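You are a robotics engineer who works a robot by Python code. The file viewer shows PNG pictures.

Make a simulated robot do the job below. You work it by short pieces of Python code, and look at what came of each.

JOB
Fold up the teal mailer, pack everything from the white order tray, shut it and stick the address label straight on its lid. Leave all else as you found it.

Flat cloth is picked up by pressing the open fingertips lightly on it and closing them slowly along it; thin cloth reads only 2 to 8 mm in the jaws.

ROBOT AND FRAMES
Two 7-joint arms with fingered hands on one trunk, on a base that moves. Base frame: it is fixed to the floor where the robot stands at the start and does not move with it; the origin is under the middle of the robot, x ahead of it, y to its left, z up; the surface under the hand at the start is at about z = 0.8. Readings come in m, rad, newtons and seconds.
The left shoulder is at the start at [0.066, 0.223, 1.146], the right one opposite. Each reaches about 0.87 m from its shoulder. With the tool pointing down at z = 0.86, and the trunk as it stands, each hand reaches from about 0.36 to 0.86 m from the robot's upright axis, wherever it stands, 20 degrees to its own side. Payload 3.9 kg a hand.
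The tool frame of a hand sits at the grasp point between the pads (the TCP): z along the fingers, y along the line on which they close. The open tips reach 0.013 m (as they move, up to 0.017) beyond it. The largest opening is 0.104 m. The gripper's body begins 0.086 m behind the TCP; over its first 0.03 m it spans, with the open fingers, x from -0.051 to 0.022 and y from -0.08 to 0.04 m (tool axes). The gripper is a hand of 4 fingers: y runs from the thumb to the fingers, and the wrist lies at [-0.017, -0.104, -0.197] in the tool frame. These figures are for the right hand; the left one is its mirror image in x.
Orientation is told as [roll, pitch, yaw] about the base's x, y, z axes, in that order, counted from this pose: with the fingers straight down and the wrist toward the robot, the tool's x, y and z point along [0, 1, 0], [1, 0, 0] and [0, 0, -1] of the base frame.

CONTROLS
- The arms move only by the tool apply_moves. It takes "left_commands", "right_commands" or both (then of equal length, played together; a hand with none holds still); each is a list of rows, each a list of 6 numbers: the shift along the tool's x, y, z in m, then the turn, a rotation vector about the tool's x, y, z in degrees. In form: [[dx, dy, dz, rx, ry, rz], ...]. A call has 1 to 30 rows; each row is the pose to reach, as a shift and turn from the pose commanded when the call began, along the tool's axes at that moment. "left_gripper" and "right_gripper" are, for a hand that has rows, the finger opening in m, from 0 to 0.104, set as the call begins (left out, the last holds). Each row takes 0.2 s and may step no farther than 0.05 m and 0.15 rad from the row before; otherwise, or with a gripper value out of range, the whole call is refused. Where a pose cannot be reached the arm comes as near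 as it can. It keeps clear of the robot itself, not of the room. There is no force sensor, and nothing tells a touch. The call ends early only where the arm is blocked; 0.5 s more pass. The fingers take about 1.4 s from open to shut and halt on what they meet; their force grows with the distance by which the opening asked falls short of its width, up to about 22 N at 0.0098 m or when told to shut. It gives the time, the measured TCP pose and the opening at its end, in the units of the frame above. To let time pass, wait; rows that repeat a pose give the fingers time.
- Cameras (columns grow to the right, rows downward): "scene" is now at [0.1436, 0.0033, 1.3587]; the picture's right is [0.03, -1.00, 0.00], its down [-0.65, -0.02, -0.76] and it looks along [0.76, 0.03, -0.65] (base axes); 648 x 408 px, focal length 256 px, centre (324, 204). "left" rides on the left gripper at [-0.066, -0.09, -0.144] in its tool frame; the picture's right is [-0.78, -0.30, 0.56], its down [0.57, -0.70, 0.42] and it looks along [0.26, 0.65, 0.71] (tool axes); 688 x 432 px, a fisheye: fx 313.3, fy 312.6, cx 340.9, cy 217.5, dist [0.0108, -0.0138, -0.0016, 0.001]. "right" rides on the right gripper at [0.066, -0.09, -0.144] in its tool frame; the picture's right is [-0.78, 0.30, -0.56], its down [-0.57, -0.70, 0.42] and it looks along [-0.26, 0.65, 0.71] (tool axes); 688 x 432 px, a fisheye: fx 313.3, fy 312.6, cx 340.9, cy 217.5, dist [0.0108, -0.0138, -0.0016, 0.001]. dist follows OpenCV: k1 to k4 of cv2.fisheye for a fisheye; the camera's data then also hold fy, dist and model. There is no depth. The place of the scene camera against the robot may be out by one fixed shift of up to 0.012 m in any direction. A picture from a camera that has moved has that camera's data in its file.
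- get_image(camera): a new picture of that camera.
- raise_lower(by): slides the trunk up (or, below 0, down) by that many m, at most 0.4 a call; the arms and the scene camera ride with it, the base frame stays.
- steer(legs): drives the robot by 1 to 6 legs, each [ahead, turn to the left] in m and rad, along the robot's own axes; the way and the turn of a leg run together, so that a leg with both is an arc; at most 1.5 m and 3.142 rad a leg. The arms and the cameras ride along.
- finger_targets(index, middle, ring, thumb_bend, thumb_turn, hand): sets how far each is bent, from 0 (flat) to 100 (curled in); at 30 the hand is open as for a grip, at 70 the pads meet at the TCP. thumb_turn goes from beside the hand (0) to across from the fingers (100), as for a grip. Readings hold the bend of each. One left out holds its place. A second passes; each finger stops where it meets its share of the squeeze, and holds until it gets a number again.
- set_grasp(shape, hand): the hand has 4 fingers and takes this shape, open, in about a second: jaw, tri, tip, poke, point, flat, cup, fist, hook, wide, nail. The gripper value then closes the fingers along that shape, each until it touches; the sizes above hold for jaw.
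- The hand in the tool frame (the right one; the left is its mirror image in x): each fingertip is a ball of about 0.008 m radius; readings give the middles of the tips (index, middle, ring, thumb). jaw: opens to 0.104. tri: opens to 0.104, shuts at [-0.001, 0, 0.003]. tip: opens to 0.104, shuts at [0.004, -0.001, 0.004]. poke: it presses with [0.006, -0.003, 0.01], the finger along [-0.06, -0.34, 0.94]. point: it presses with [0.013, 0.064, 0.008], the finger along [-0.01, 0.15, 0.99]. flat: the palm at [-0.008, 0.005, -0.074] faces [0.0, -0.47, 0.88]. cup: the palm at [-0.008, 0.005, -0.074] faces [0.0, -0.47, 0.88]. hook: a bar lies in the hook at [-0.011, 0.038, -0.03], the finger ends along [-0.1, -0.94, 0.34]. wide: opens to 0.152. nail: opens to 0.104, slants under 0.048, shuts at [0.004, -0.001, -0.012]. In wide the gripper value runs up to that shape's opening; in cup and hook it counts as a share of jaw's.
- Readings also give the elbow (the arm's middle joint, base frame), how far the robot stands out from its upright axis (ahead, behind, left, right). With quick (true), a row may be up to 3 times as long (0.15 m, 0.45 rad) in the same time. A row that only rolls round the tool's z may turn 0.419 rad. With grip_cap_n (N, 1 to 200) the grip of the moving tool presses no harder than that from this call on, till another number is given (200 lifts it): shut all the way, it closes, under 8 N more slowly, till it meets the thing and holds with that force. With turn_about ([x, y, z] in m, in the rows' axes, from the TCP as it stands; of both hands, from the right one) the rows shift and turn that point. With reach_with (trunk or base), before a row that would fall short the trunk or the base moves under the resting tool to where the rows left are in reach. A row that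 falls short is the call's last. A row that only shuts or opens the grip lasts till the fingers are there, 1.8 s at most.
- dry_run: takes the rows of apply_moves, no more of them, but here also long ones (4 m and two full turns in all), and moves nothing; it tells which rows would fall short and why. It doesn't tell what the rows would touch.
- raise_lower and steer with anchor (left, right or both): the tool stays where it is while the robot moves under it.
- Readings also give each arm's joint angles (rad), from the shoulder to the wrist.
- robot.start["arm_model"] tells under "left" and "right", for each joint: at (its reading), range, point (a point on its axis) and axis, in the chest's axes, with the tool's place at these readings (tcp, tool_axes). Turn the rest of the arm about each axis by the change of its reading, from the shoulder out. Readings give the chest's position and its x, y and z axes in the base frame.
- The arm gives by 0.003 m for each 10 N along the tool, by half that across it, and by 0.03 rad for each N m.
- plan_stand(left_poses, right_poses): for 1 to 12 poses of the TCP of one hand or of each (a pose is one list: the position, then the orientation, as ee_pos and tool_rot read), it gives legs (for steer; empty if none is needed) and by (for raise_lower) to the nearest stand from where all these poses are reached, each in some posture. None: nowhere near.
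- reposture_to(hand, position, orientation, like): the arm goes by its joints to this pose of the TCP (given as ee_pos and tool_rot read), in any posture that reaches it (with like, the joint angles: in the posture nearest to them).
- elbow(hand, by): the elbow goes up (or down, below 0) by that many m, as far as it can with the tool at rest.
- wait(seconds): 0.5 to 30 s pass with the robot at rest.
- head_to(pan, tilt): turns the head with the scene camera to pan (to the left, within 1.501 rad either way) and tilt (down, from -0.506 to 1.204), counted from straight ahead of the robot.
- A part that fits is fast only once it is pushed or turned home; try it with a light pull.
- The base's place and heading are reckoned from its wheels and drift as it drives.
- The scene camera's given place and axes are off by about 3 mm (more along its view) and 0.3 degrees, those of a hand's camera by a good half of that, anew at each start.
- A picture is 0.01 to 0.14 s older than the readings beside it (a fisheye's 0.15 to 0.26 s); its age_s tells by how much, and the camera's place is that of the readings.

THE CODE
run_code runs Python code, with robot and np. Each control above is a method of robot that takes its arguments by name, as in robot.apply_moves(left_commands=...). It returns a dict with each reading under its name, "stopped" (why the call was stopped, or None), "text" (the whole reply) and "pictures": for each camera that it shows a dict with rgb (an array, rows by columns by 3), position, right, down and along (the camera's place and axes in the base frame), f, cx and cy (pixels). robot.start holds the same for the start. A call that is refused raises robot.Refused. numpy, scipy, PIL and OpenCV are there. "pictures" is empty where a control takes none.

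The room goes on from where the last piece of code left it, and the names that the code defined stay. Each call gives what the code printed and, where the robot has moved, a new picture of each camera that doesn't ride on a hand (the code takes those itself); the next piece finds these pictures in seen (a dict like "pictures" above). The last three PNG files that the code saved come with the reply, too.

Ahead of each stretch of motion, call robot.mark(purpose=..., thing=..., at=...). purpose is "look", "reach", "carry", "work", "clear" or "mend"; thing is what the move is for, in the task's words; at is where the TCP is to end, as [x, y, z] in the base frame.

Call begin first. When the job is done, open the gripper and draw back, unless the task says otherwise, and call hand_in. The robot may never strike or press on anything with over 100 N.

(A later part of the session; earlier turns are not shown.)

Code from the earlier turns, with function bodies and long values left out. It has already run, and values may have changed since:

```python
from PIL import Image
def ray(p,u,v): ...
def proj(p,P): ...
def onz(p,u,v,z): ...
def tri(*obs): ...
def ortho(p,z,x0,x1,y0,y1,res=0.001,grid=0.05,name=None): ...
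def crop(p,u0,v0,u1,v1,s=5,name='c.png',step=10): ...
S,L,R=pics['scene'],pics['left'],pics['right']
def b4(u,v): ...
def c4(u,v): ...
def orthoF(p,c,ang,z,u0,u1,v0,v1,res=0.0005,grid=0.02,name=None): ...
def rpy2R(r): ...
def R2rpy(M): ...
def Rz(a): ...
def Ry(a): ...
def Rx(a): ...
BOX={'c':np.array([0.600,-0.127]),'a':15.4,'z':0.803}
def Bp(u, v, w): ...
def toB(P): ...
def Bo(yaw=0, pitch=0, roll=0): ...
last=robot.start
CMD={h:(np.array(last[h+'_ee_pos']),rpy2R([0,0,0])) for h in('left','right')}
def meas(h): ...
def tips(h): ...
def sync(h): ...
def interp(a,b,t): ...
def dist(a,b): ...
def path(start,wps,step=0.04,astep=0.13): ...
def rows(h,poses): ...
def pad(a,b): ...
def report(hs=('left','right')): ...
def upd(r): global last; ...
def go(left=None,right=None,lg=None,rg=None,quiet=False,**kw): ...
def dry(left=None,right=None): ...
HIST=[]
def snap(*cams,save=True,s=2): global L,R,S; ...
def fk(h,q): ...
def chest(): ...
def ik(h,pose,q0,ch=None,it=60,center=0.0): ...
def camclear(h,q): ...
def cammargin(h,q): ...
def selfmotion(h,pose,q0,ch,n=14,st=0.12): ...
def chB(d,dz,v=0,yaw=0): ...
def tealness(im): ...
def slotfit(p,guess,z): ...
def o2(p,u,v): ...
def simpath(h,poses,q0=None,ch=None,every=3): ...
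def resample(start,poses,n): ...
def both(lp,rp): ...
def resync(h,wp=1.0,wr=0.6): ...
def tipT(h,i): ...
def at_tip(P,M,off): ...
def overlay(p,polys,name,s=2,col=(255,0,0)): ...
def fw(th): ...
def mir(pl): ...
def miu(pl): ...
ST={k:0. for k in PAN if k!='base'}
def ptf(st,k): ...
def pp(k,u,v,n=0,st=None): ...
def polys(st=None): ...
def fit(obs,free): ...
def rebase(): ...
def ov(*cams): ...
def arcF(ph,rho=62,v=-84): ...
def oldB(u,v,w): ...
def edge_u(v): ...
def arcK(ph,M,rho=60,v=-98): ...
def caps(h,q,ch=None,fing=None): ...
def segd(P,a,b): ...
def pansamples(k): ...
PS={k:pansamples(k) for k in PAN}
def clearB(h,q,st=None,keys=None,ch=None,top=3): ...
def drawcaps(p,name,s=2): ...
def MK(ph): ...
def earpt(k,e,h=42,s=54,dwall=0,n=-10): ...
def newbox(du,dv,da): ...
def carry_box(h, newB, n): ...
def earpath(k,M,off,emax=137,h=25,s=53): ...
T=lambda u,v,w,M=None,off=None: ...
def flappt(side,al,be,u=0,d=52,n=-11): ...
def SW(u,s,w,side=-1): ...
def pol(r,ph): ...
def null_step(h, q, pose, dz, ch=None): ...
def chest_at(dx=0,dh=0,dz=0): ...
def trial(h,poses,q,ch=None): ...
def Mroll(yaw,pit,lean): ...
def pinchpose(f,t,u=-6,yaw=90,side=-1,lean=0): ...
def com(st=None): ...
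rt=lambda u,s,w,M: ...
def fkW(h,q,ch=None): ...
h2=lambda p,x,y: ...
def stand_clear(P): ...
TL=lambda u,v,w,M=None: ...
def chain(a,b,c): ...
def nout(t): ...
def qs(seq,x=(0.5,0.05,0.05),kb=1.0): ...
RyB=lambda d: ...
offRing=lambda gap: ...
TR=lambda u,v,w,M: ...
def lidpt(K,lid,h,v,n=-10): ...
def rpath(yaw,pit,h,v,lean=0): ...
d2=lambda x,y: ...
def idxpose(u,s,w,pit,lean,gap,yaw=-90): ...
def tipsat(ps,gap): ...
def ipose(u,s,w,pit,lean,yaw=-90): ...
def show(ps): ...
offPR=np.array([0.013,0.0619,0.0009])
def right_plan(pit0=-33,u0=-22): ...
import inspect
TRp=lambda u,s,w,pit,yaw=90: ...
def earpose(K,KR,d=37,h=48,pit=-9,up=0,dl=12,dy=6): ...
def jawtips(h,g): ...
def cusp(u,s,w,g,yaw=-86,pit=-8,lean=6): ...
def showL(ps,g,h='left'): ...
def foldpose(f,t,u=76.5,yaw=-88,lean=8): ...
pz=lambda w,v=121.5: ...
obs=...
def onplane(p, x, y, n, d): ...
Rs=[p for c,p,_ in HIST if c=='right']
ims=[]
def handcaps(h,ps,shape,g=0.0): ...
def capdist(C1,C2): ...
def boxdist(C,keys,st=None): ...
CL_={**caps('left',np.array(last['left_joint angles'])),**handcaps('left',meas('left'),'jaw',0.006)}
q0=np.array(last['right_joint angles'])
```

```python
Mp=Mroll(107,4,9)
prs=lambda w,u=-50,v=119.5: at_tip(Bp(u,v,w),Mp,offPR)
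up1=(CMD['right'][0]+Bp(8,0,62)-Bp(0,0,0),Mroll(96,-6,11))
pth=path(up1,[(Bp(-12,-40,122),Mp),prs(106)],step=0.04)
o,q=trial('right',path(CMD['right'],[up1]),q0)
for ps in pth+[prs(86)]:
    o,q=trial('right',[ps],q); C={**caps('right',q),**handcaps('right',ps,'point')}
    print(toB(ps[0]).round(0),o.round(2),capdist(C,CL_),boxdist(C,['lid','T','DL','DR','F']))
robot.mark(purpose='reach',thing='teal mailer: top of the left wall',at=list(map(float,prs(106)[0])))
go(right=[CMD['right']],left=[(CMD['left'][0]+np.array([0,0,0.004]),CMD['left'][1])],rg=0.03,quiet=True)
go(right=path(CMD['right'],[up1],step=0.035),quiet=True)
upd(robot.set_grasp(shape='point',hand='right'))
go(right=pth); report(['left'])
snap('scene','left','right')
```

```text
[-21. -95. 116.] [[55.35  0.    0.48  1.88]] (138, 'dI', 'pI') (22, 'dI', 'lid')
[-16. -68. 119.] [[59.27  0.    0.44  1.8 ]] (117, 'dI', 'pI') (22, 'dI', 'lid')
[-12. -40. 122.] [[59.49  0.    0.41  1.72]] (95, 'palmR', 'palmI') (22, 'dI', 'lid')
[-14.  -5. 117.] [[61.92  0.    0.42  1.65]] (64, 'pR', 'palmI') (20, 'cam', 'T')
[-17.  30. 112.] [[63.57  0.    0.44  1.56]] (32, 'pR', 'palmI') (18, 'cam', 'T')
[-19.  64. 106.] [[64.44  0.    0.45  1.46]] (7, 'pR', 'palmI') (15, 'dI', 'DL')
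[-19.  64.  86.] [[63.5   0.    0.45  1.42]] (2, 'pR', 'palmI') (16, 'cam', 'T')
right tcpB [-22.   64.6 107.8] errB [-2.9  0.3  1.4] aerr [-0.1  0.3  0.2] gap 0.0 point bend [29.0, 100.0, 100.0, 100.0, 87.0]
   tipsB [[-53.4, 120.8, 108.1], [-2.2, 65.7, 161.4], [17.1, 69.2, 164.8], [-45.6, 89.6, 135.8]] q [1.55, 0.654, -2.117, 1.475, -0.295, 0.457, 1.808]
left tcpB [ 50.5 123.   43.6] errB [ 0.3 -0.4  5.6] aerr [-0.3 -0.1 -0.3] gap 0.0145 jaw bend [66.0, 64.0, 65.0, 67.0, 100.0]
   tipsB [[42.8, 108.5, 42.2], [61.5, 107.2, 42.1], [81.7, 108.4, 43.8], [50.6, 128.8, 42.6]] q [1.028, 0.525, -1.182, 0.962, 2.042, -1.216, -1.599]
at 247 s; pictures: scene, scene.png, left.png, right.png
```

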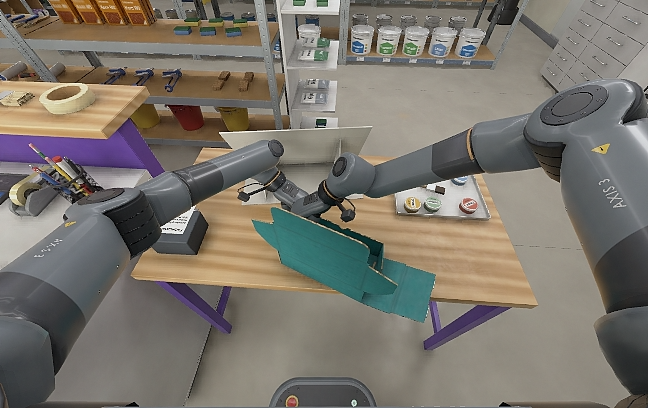

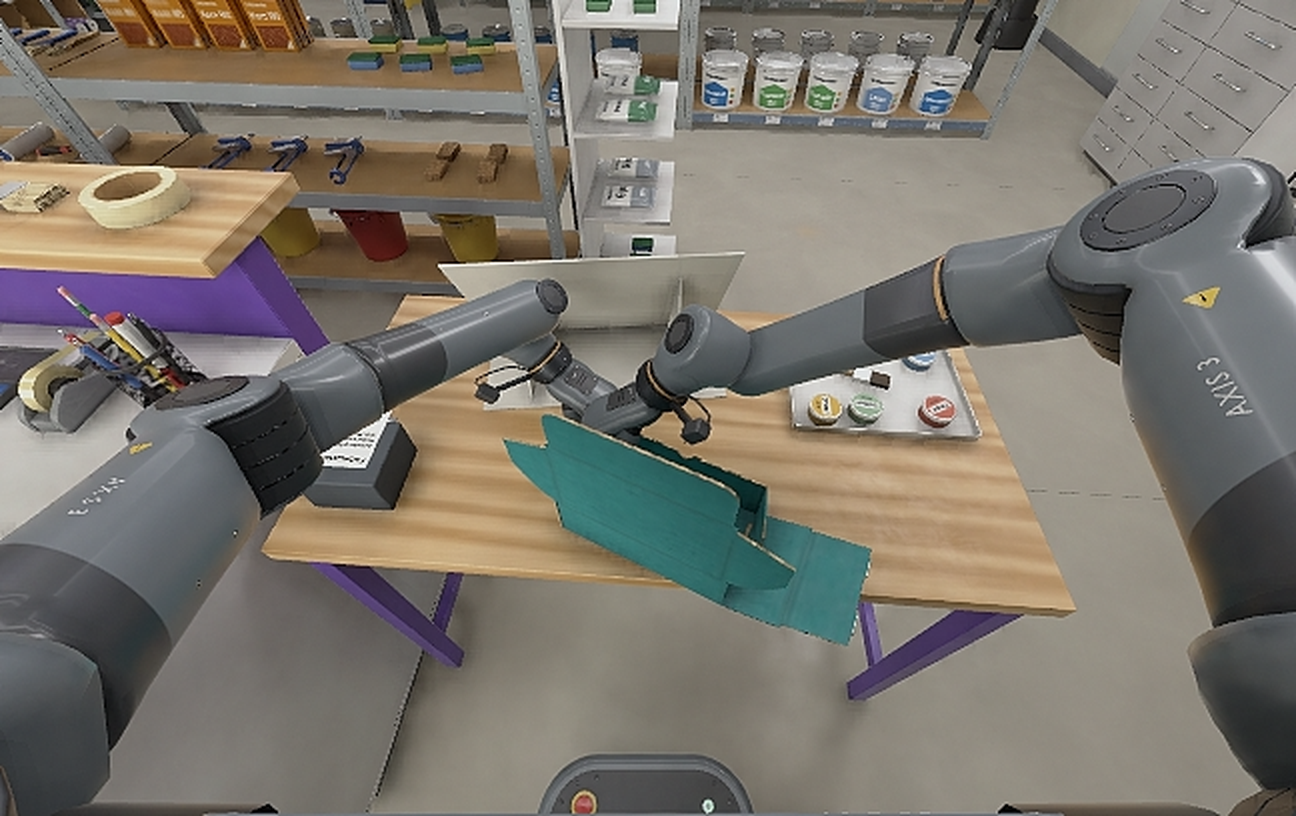

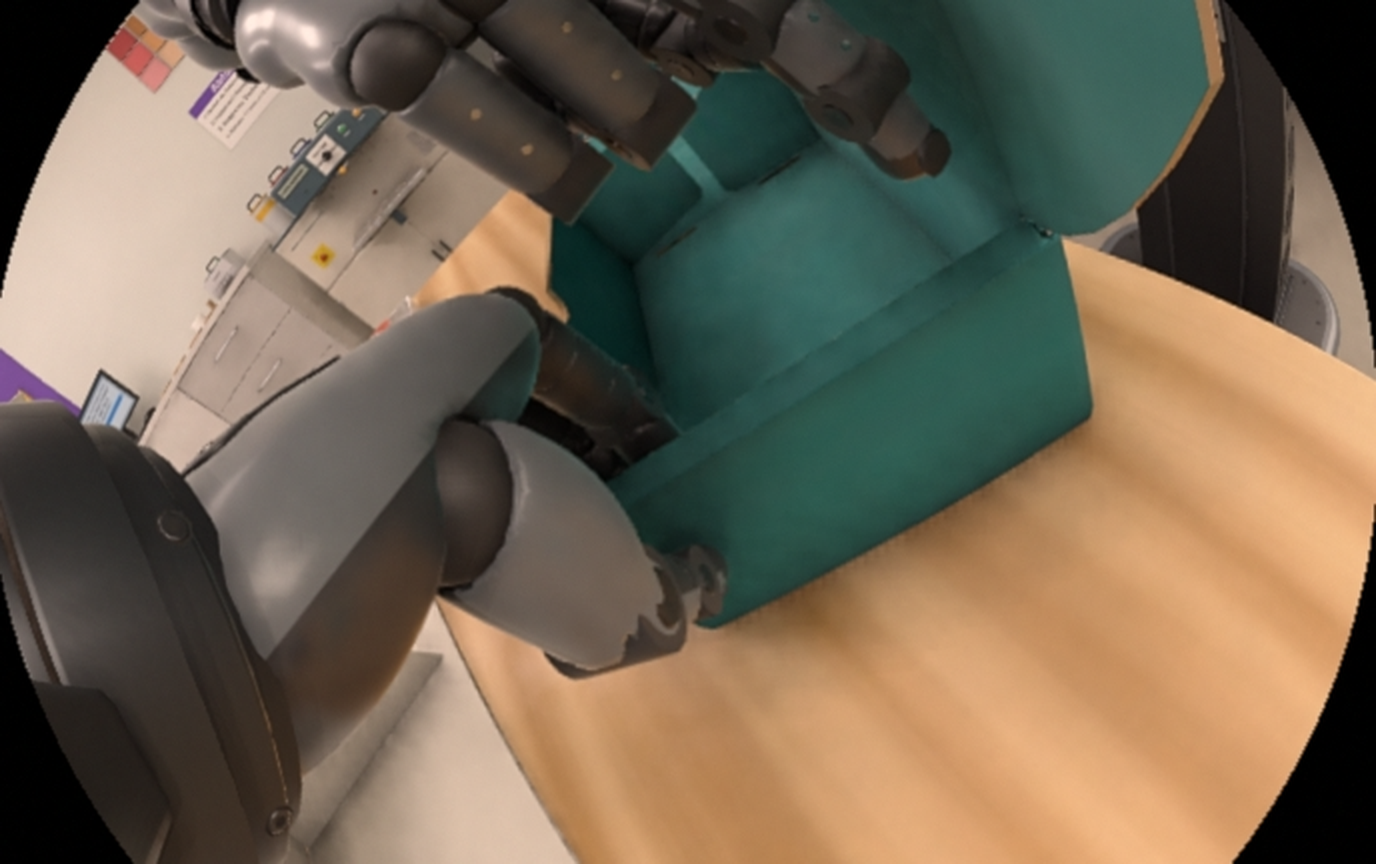

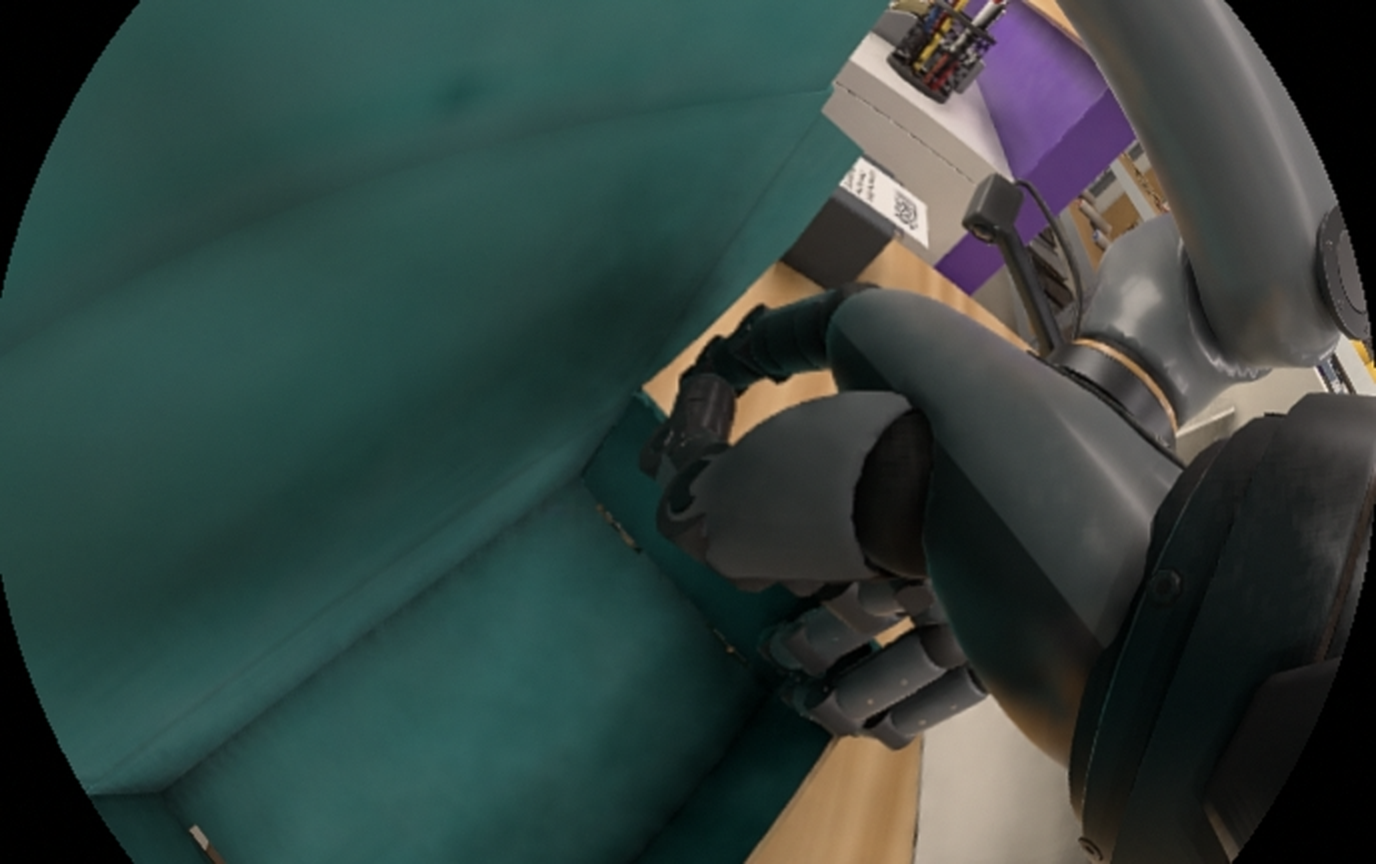

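```python
ST.update(da=-5,du=-10)
obs=[(L,(637,263),'base',(73.4,-121)),(L,(823,141),'base',(-73.4,-121)),(L,(1093,415),'base',(-73.4,127)),(L,(712,631),'base',(73.4,127)),(L,(1062,238),'AL',(-73.4,201)),
(R,(582,476),'base',(-72,116)),(R,(162,793),'base',(-72,-120)),(R,(619,529),'base',(-38,117)),(R,(728,645),'base',(38,117)),(R,(642,388),'K',(-148,121)),(L,(1018,216),'lid',(-148,113.5))]
fit(obs,['du','dv','da','K','AL']); rebase(); report()
def zoomtab(p,box,s,name,gain=110):
    a=p['rgb'][box[1]:box[3],box[0]:box[2]].astype(float); a=np.clip((a/gain)**0.7*255,0,255).astype(np.uint8)
    im=Image.fromarray(a).resize((a.shape[1]*s,a.shape[0]*s),Image.BICUBIC); im.save(name); return np.array(im)
zoomtab(R,(280,230,390,345),9,'c1.png'); Rb=R
ov('left','right')
```

```text
{'du': -11.5, 'dv': 1.7, 'da': -4.3, 'K': 91.8, 'AL': 86.6} res [4.5 1.9 1.1 2.9 0.2 5.3 3.1 0.4 1.3 3.4 0.2]
{'c': array([ 0.5705591 , -0.16309834]), 'a': -11.48388482328136, 'z': 0.8035}
left tcpB [ 52.8 125.6  43.6] errB [ 0.3 -0.4  5.6] aerr [-0.3 -0.1 -0.3] gap 0.0145 jaw bend [66.0, 64.0, 65.0, 67.0, 100.0]
   tipsB [[46.3, 110.6, 42.2], [65.0, 110.6, 42.1], [85.0, 113.4, 43.8], [52.5, 131.3, 42.6]] q [1.028, 0.525, -1.182, 0.962, 2.042, -1.216, -1.599]
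right tcpB [-15.1  61.9 107.8] errB [-2.9  0.   1.4] aerr [-0.1  0.3  0.2] gap 0.0 point bend [29.0, 100.0, 100.0, 100.0, 87.0]
   tipsB [[-50.6, 115.7, 108.1], [4.5, 64.5, 161.4], [23.5, 69.4, 164.8], [-40.5, 85.1, 135.8]] q [1.55, 0.654, -2.117, 1.475, -0.295, 0.457, 1.808]
at 247 s; pictures: c1.png, left.png, right.png
```

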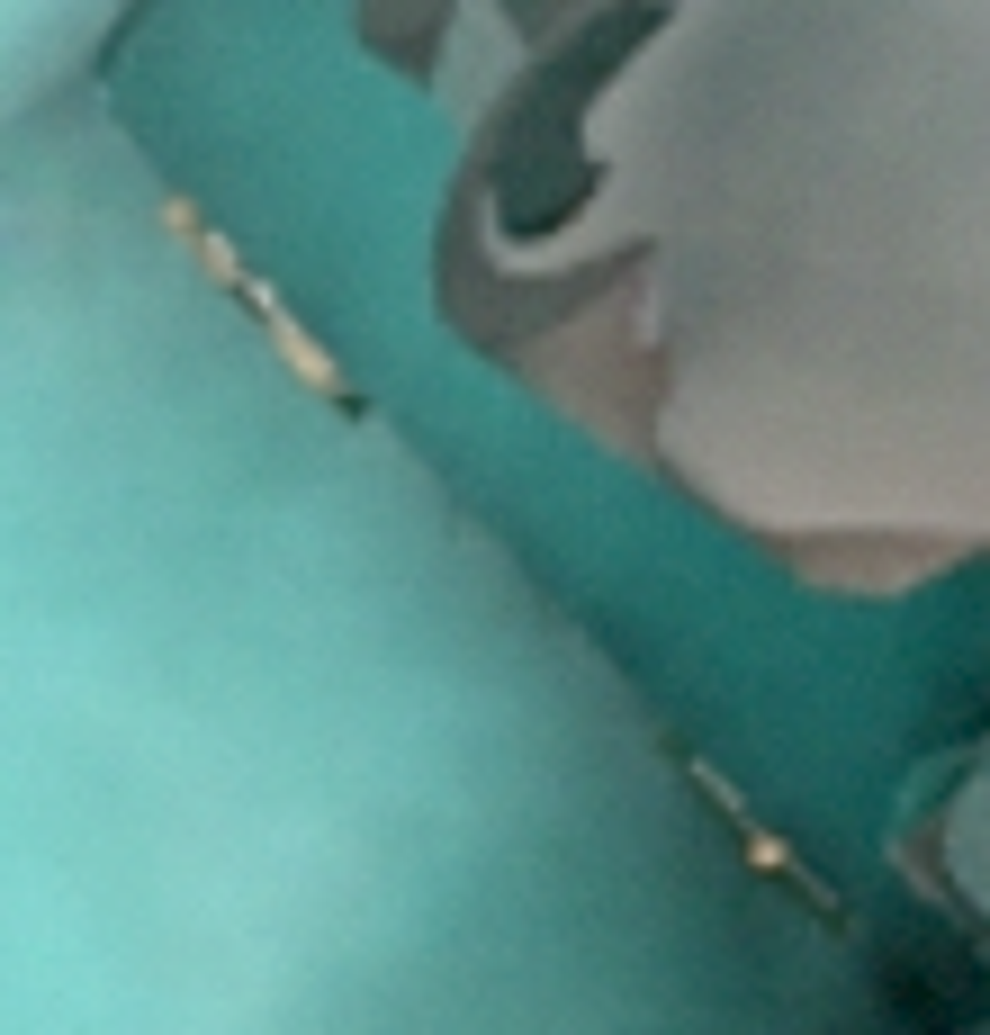

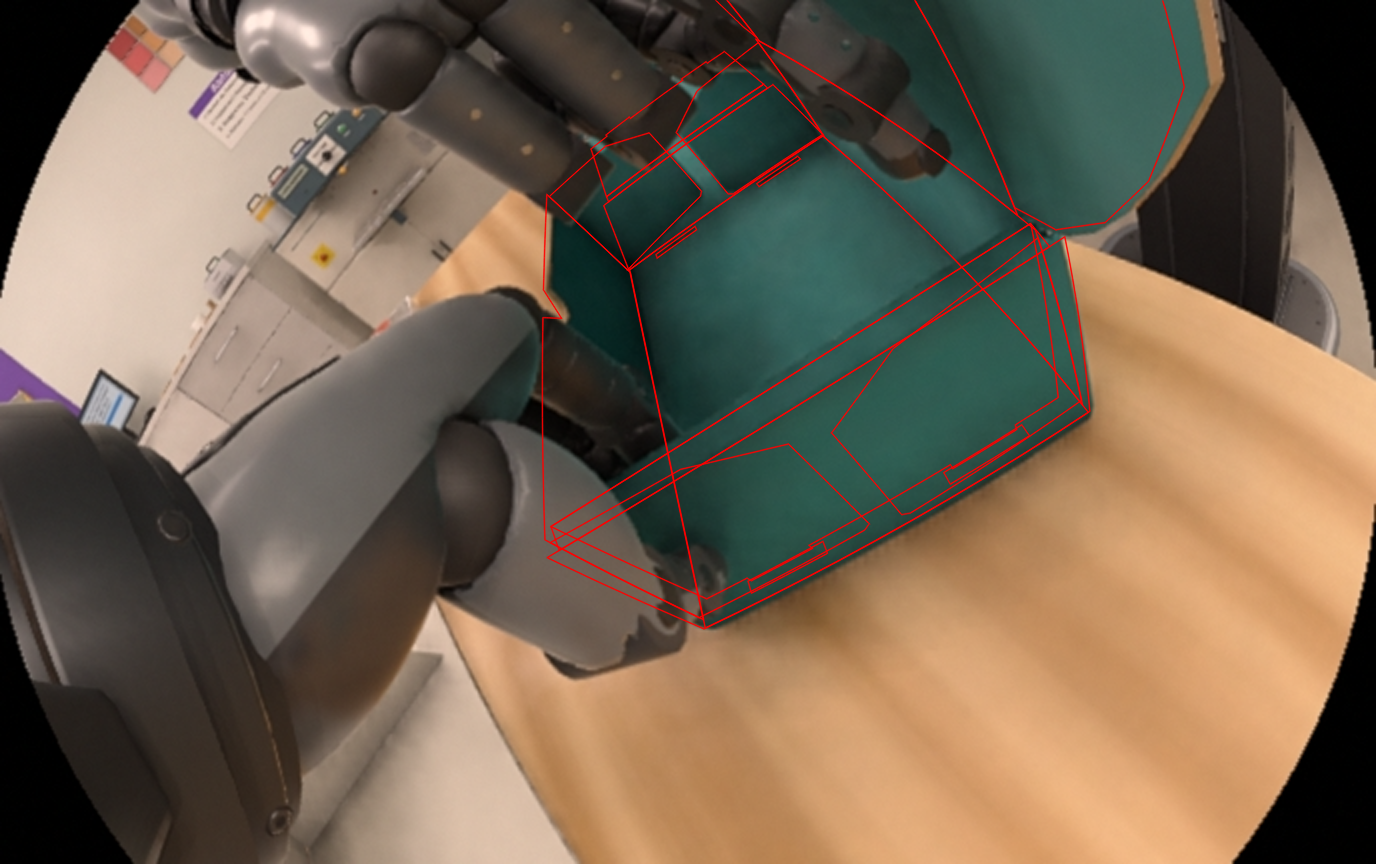

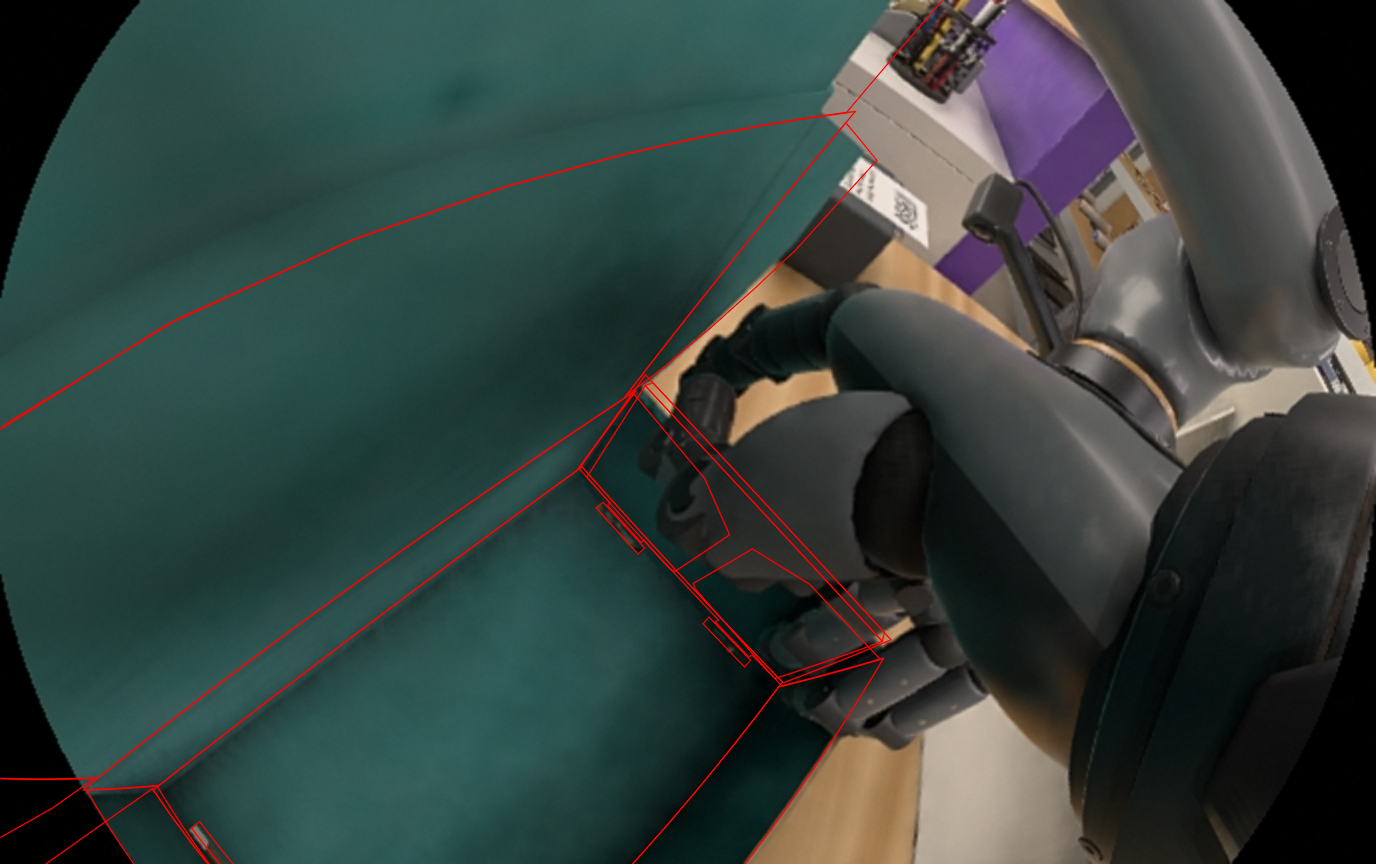

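```python
zoomtab(R,(305,180,355,240),16,'c1.png',gain=140)
for x,y in ((319.5,198),(321,194),(333,208)):
    print(onplane(R,x,y,(0,0,1),79).round(1))
for x,y in ((450,146.5),(400,178),(450,164),(400,196)):
    print('L',onplane(L,x,y,(0,0,1),79.5).round(1))
```

```text
[-66.9 116.9  79. ]
[-68.9 120.8  79. ]
[-54.3 120.1  79. ]
L [-35.1 119.8  79.5]
L [ -8.2 119.6  79.5]
L [-30.4 129.1  79.5]
L [ -4.7 129.4  79.5]
at 247 s; pictures: c1.png
```

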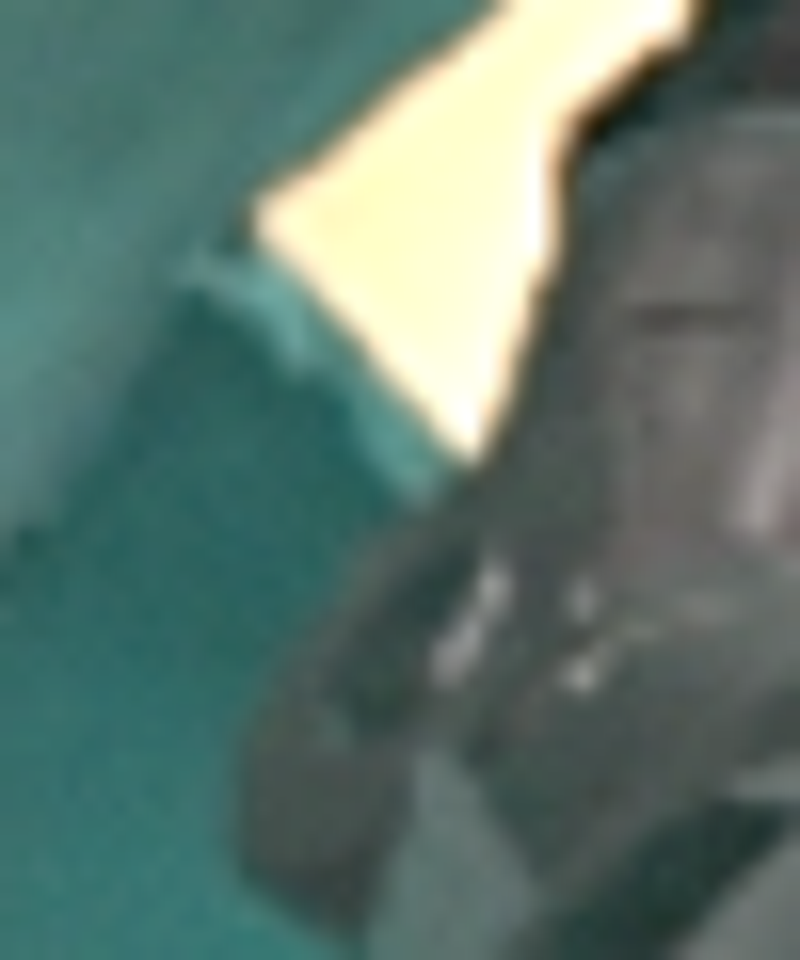

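```python
Mp=Mroll(108,4,8)
prs=lambda w,u=-49,v=120: at_tip(Bp(u,v,w),Mp,offPR)
q=np.array(last['right_joint angles']); CL_={**caps('left',np.array(last['left_joint angles'])),**handcaps('left',meas('left'),'jaw',0.006)}
o,q=trial('right',[prs(84)],q); C={**caps('right',q),**handcaps('right',prs(84),'point')}; print(capdist(C,CL_),boxdist(C,['lid','T','DL']))
def extra(r): return [l for l in r['text'].split('\n') if not any(l.startswith(k) for k in KEYS)]
KEYS=list(last)
robot.mark(purpose='work',thing='teal mailer: press the left wall top down',at=list(map(float,prs(84)[0])))
r=go(right=[prs(94),prs(88),prs(83),prs(78)]); report(['left']); print(extra(r))
snap('left','right'); zoomtab(R,(280,215,390,330),9,'c1.png')
```

```text
(5, 'pR', 'palmI') (9, 'cam', 'T')
right tcpB [-18.2  65.9  80.5] errB [-1.1  0.5  1.7] aerr [ 0.3 -0.1 -0.2] gap 0.0 point bend [28.0, 100.0, 100.0, 100.0, 87.0]
   tipsB [[-51.2, 123.8, 81.3], [0.3, 66.7, 134.5], [19.5, 70.3, 138.4], [-42.7, 90.3, 108.2]] q [1.497, 0.623, -2.122, 1.466, -0.295, 0.356, 1.819]
left tcpB [ 52.7 125.5  43.6] errB [ 0.3 -0.5  5.6] aerr [-0.3 -0.1 -0.3] gap 0.0145 jaw bend [66.0, 64.0, 65.0, 67.0, 100.0]
   tipsB [[46.2, 110.5, 42.2], [64.9, 110.5, 42.1], [84.9, 113.2, 43.8], [52.4, 131.2, 42.6]] q [1.028, 0.524, -1.182, 0.96, 2.04, -1.216, -1.6]
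[]
at 248 s; pictures: scene, left.png, right.png, c1.png
```

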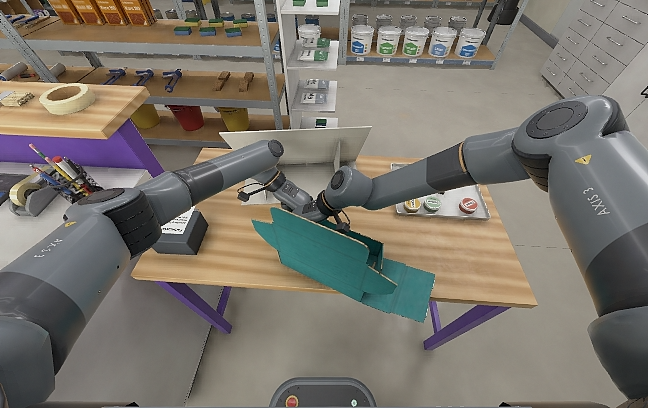

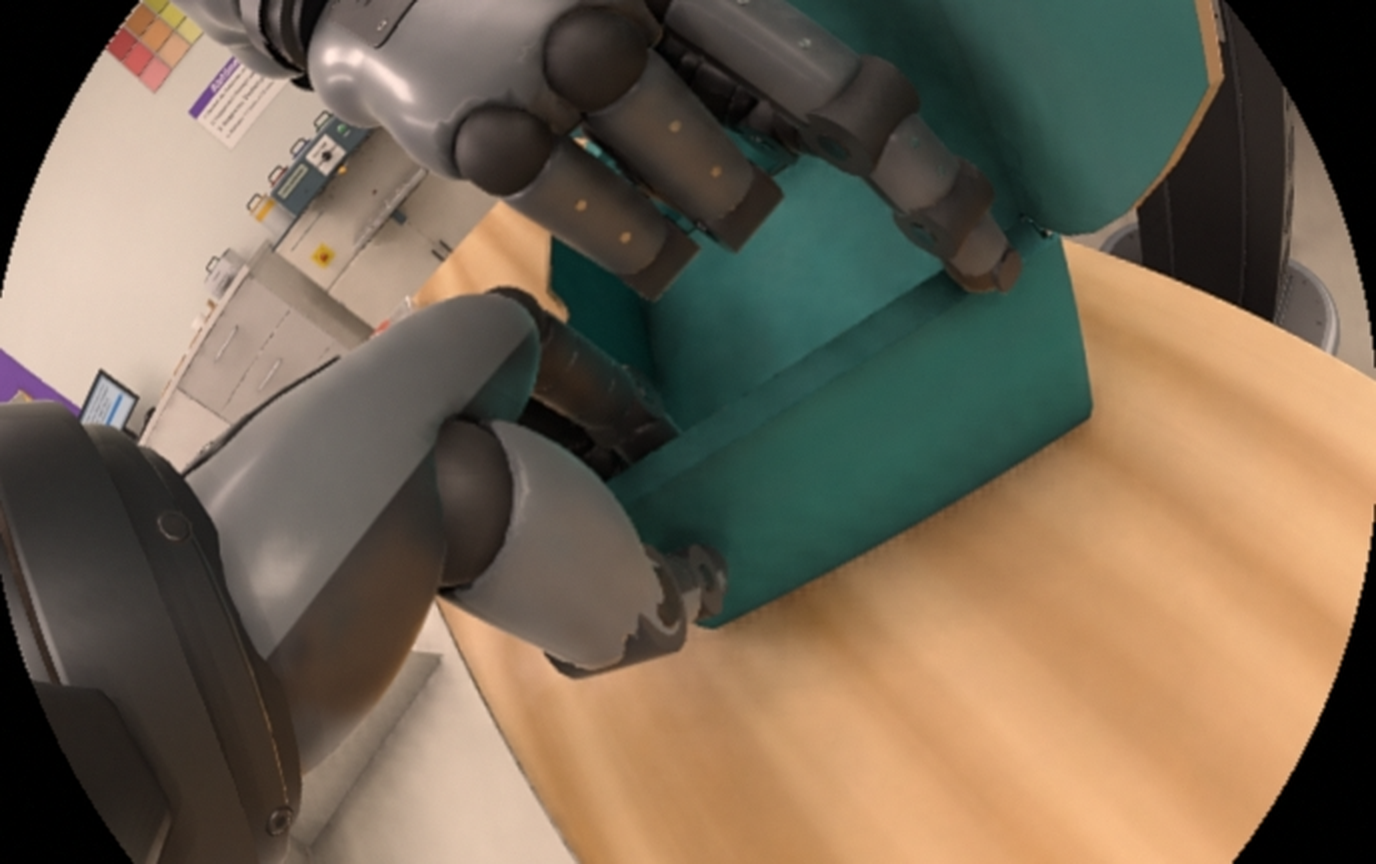

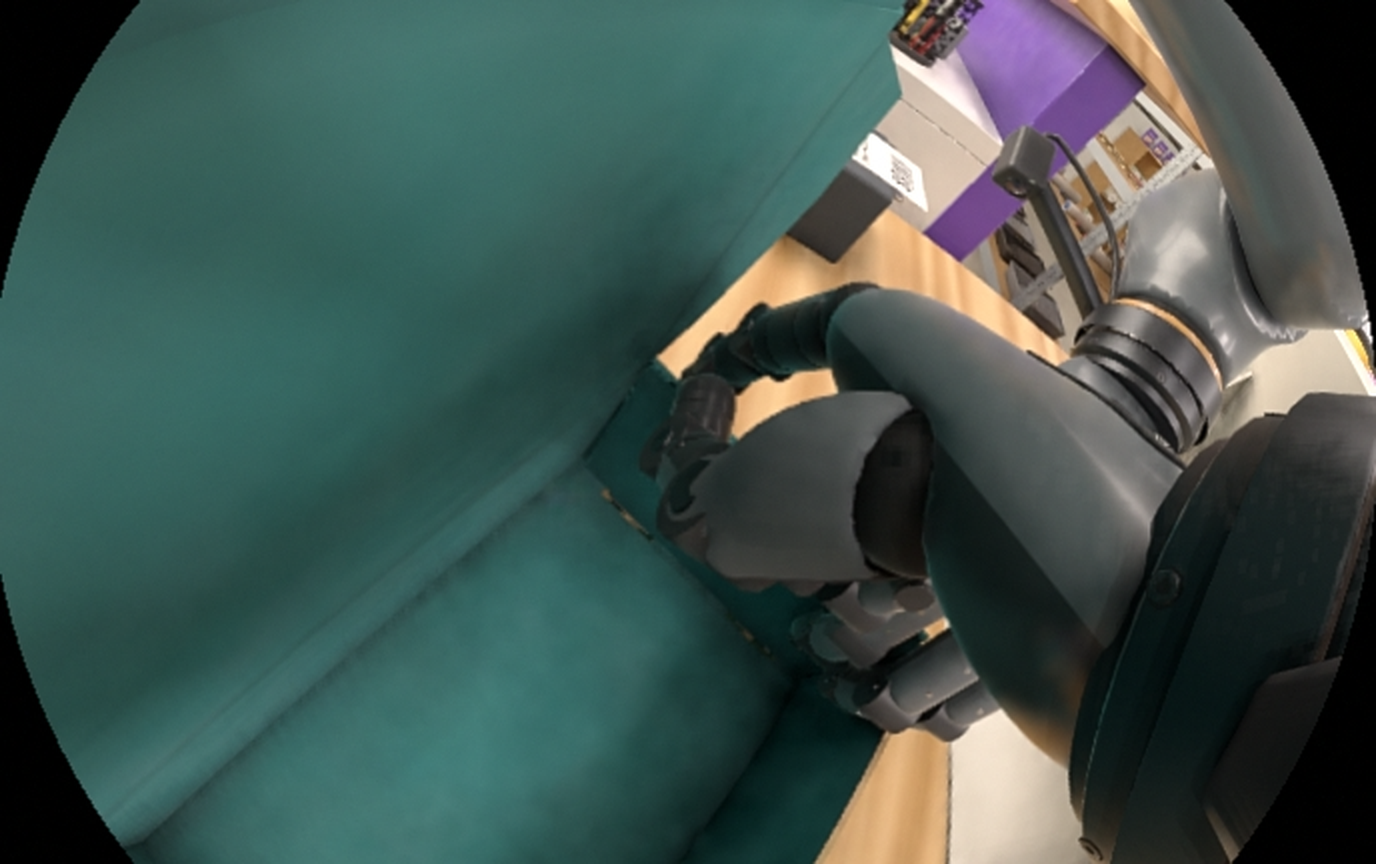

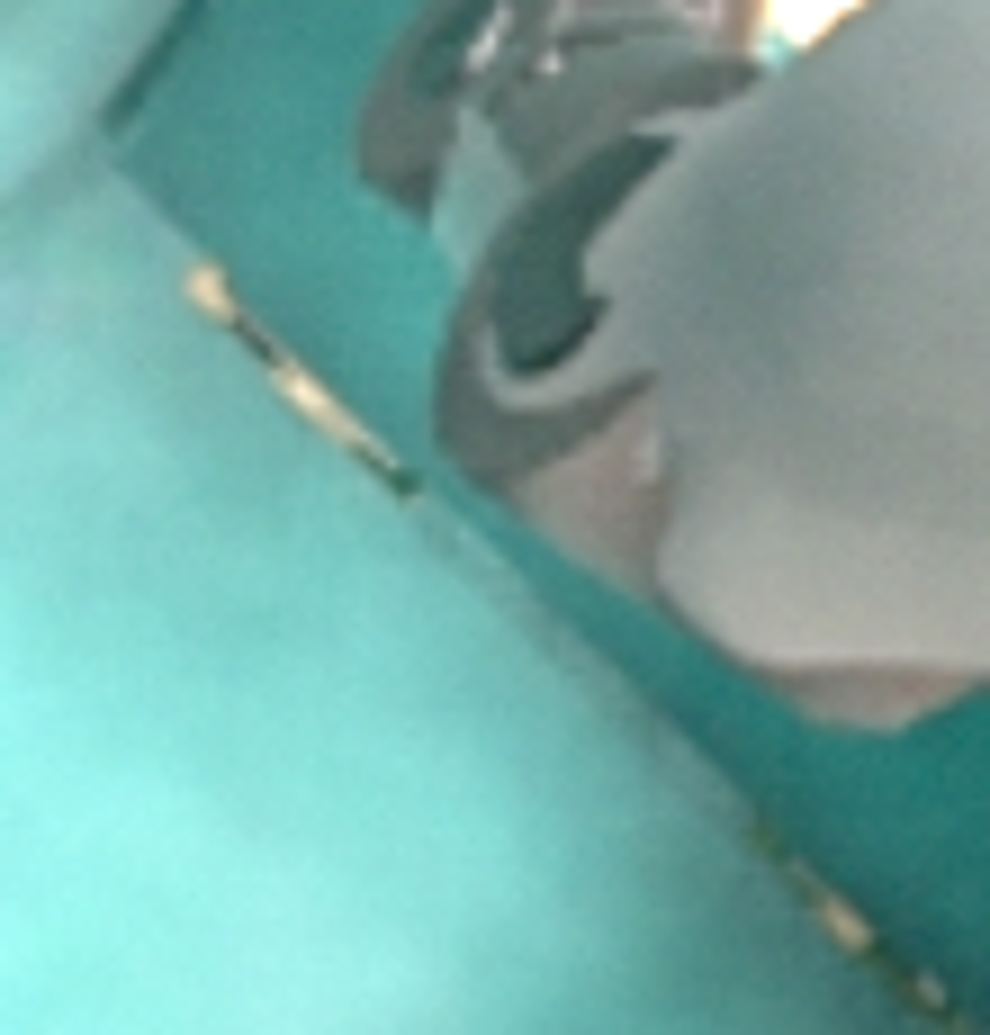

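```python
print(last['right_fingertips'])
q0=np.array(last['right_joint angles'])
for u in (-52,):
  for yaw in (102,110,118):
    for pit in (18,24):
      for lean in (3,8,13):
        ps=at_tip(Bp(u,119.5,82),Mroll(yaw,pit,lean),offPR)
        o,q=trial('right',path(CMD['right'],[ps]),q0)
        C={**caps('right',q),**handcaps('right',ps,'point')}
        print(u,yaw,pit,lean,o.min(0).round(2)[[0,2]],o[:,1].max().round(3),capdist(C,CL_),boxdist(C,['lid','T','DL','DR','F']))
```

```text
[[0.0134, 0.0653, -0.0004], [-0.0107, -0.0062, -0.0558], [-0.0294, -0.0088, -0.0621], [0.0192, 0.0303, -0.0261]]
-52 102 18 3 [74.49  0.16] 0.0 (16, 'pR', 'palmI') (-10, 'mount', 'T')
-52 102 18 8 [73.64  0.21] 0.0 (12, 'pR', 'palmI') (-17, 'cam', 'T')
-52 102 18 13 [74.78  0.25] 0.0 (6, 'palmR', 'palmI') (1, 'cam', 'T')
-52 102 24 3 [74.17  0.11] 0.0 (16, 'pR', 'palmI') (-7, 'mount', 'T')
-52 102 24 8 [75.17  0.15] 0.0 (12, 'pR', 'palmI') (-17, 'cam', 'T')
-52 102 24 13 [73.84  0.19] 0.0 (6, 'palmR', 'palmI') (-1, 'cam', 'T')
-52 110 18 3 [72.59  0.2 ] 0.0 (11, 'pR', 'palmI') (-17, 'cam', 'T')
-52 110 18 8 [72.93  0.25] 0.0 (8, 'pR', 'palmI') (0, 'cam', 'T')
-52 110 18 13 [64.18  0.29] 0.0 (4, 'dR', 'palmI') (11, 'dI', 'DL')
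-52 110 24 3 [74.26  0.15] 0.0 (12, 'pR', 'palmI') (-15, 'cam', 'T')
-52 110 24 8 [72.02  0.19] 0.0 (8, 'pR', 'palmI') (-6, 'cam', 'T')
-52 110 24 13 [62.88  0.23] 0.0 (4, 'dR', 'palmI') (11, 'cam', 'T')
-52 118 18 3 [69.9   0.25] 0.0 (8, 'pR', 'palmI') (-2, 'cam', 'T')
-52 118 18 8 [60.91  0.3 ] 0.0 (4, 'dR', 'palmI') (11, 'dI', 'DL')
-52 118 18 13 [51.33  0.34] 0.0 (-2, 'dR', 'palmI') (11, 'dI', 'DL')
-52 118 24 3 [70.3   0.19] 0.0 (10, 'pR', 'palmI') (-11, 'cam', 'T')
-52 118 24 8 [61.06  0.23] 0.0 (6, 'dR', 'palmI') (7, 'cam', 'T')
-52 118 24 13 [51.6   0.27] 0.0 (1, 'dR', 'palmI') (11, 'dI', 'DL')
at 248 s; pictures: none, as the robot has not moved
```

```python
Mp2=Mroll(114,22,10)
prs=lambda w,u=-50,v=119: at_tip(Bp(u,v,w),Mp2,offPR)
a0=at_tip(Bp(-49,119,91),Mroll(110,9,8.5),offPR); a1=at_tip(Bp(-50,119,92),Mroll(112,16,9),offPR)
r=go(right=[a0,a1,prs(90),prs(85),prs(80),prs(76)]); report(['left']); print(extra(r),last['right_fingertips'][0])
snap('left','right'); zoomtab(R,(270,190,400,330),7,'c1.png')
```

```text
right tcpB [-11.   73.9  97.1] errB [0.3 1.7 3.5] aerr [ 0.8  0.2 -0.2] gap 0.0 point bend [29.0, 100.0, 100.0, 100.0, 87.0]
   tipsB [[-50.5, 122.1, 81.3], [2.3, 91.3, 149.9], [20.4, 98.8, 153.6], [-41.0, 100.5, 116.0]] q [1.721, 0.368, -2.306, 1.258, -0.283, 0.632, 1.986]
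left tcpB [ 52.7 125.4  43.6] errB [ 0.3 -0.6  5.6] aerr [-0.2 -0.2 -0.2] gap 0.0145 jaw bend [66.0, 64.0, 65.0, 67.0, 100.0]
   tipsB [[46.2, 110.4, 42.1], [65.0, 110.4, 42.1], [84.9, 113.1, 43.8], [52.5, 131.1, 42.6]] q [1.028, 0.524, -1.182, 0.956, 2.04, -1.216, -1.6]
[] [0.0135, 0.0629, -0.0003]
at 250 s; pictures: scene, left.png, right.png, c1.png
```

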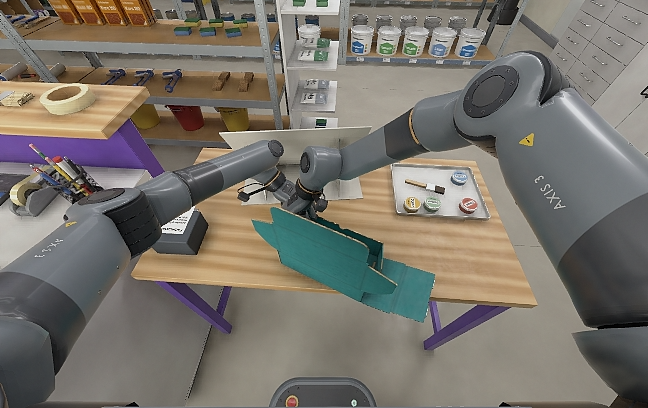

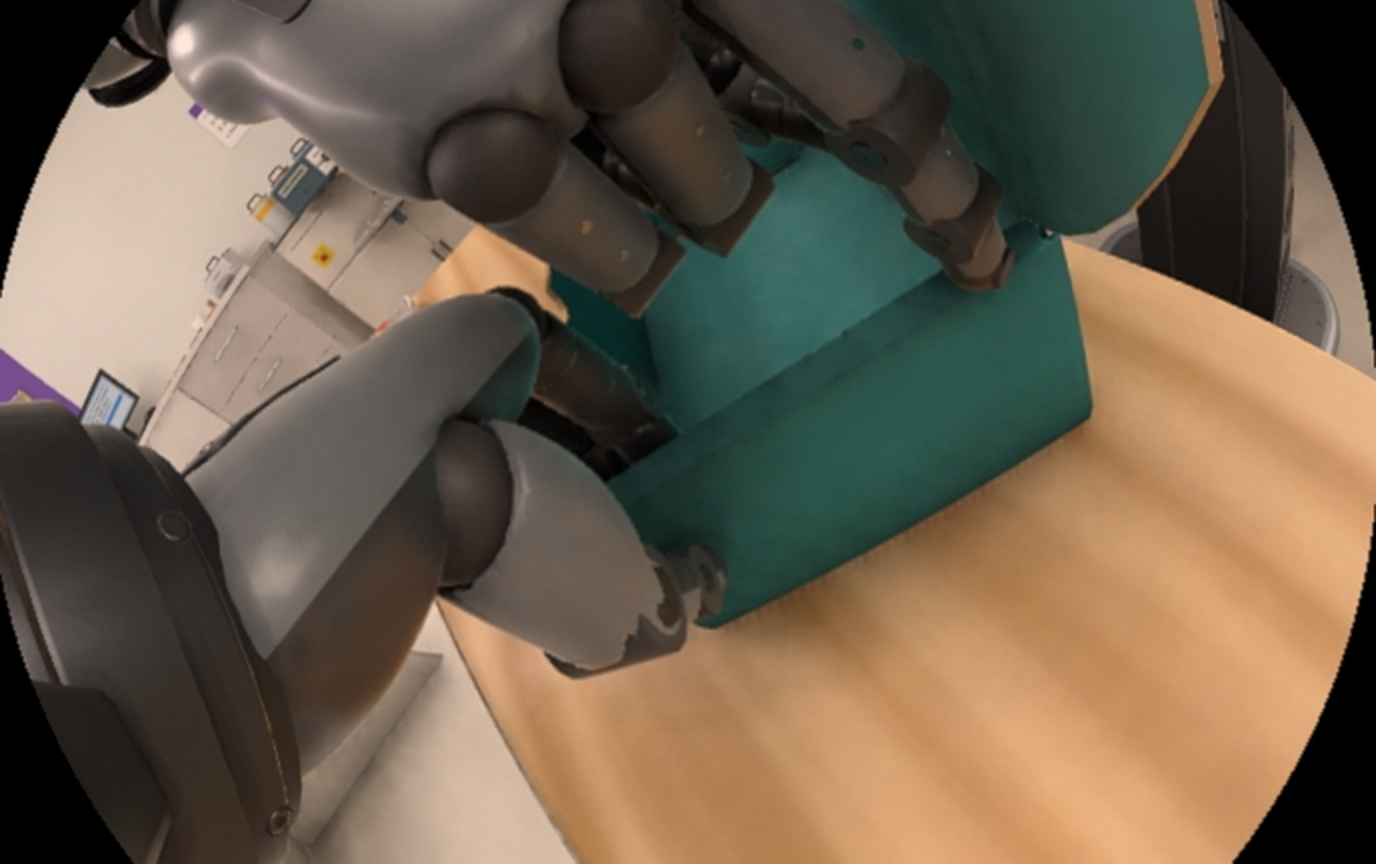

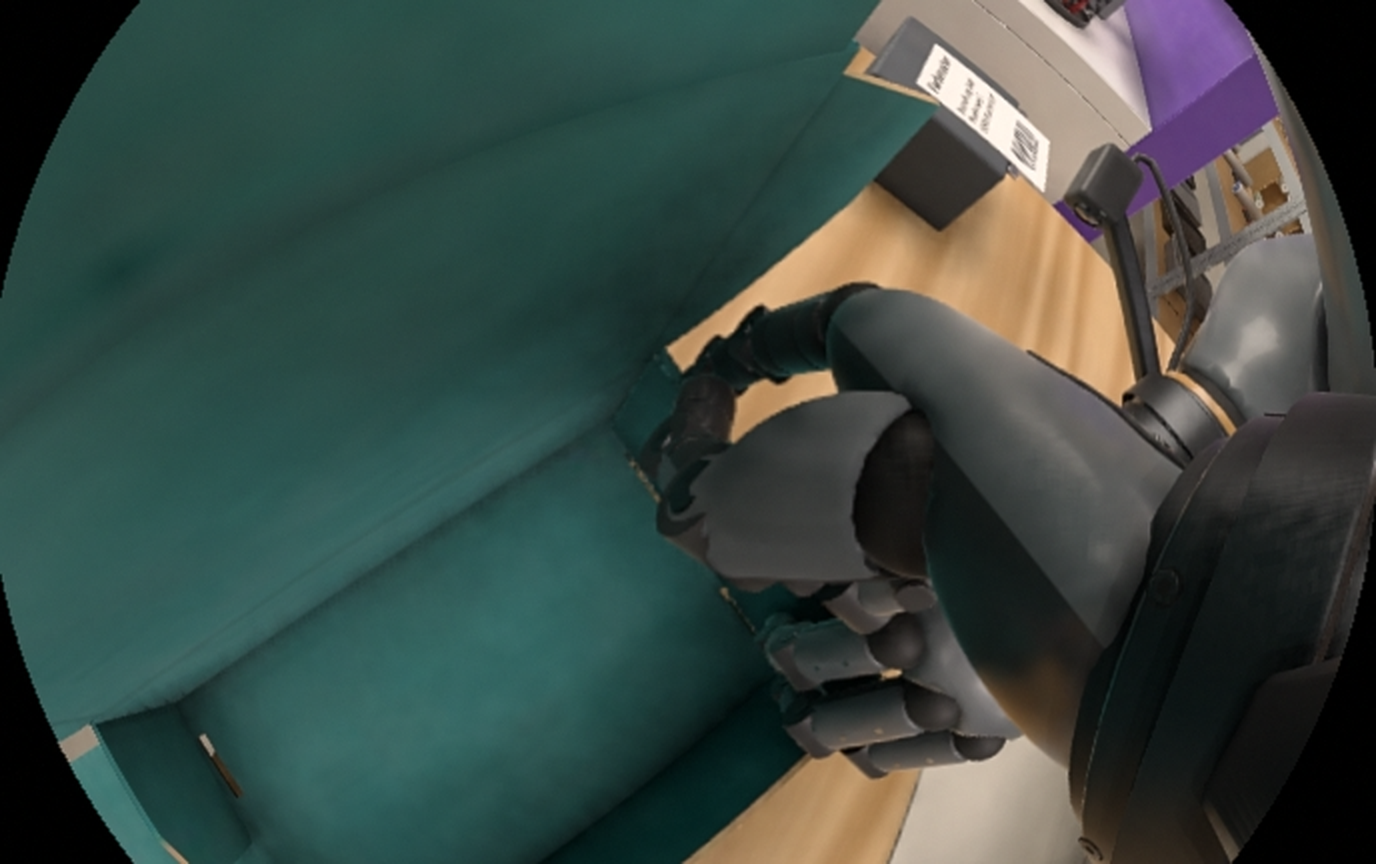

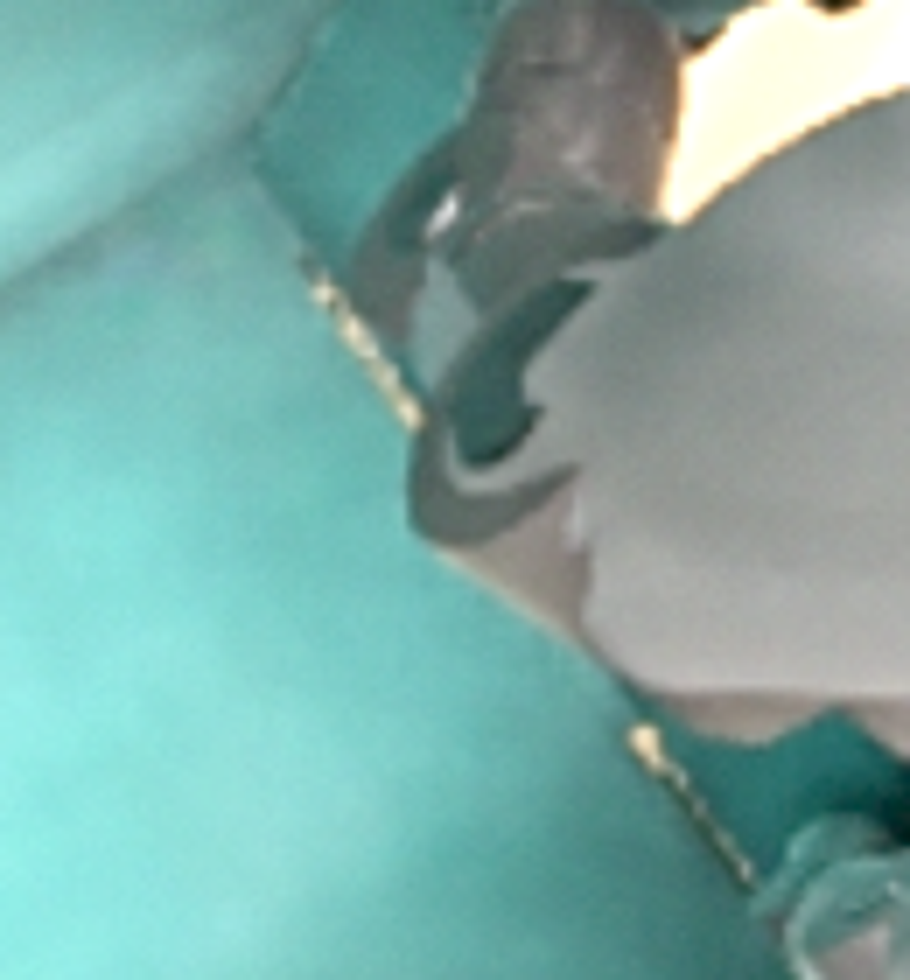

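```python
from PIL import ImageDraw
x0,y0,s=440,90,10
im=Image.fromarray(zoomtab(L,(x0,y0,x0+100,y0+80),s,'c1.png',gain=170)); d=ImageDraw.Draw(im)
T=tips('right')[0]; c=(proj(L,T)-[x0,y0]+0.5)*s; rr=8/np.linalg.norm(toB(T)-toB(L['position']))*313*s
d.ellipse([c[0]-rr,c[1]-rr,c[0]+rr,c[1]+rr],outline='red'); d.ellipse([c[0]-3,c[1]-3,c[0]+3,c[1]+3],fill='red')
for v,w,col in ((119,79,'yellow'),(126,76.5,'cyan')):
    a=(proj(L,Bp(-70,v,w))-[x0,y0]+0.5)*s; b=(proj(L,Bp(-20,v,w))-[x0,y0]+0.5)*s; d.line([*a,*b],fill=col)
im.save('c1.png')
```

```text
at 250 s; pictures: c1.png
```

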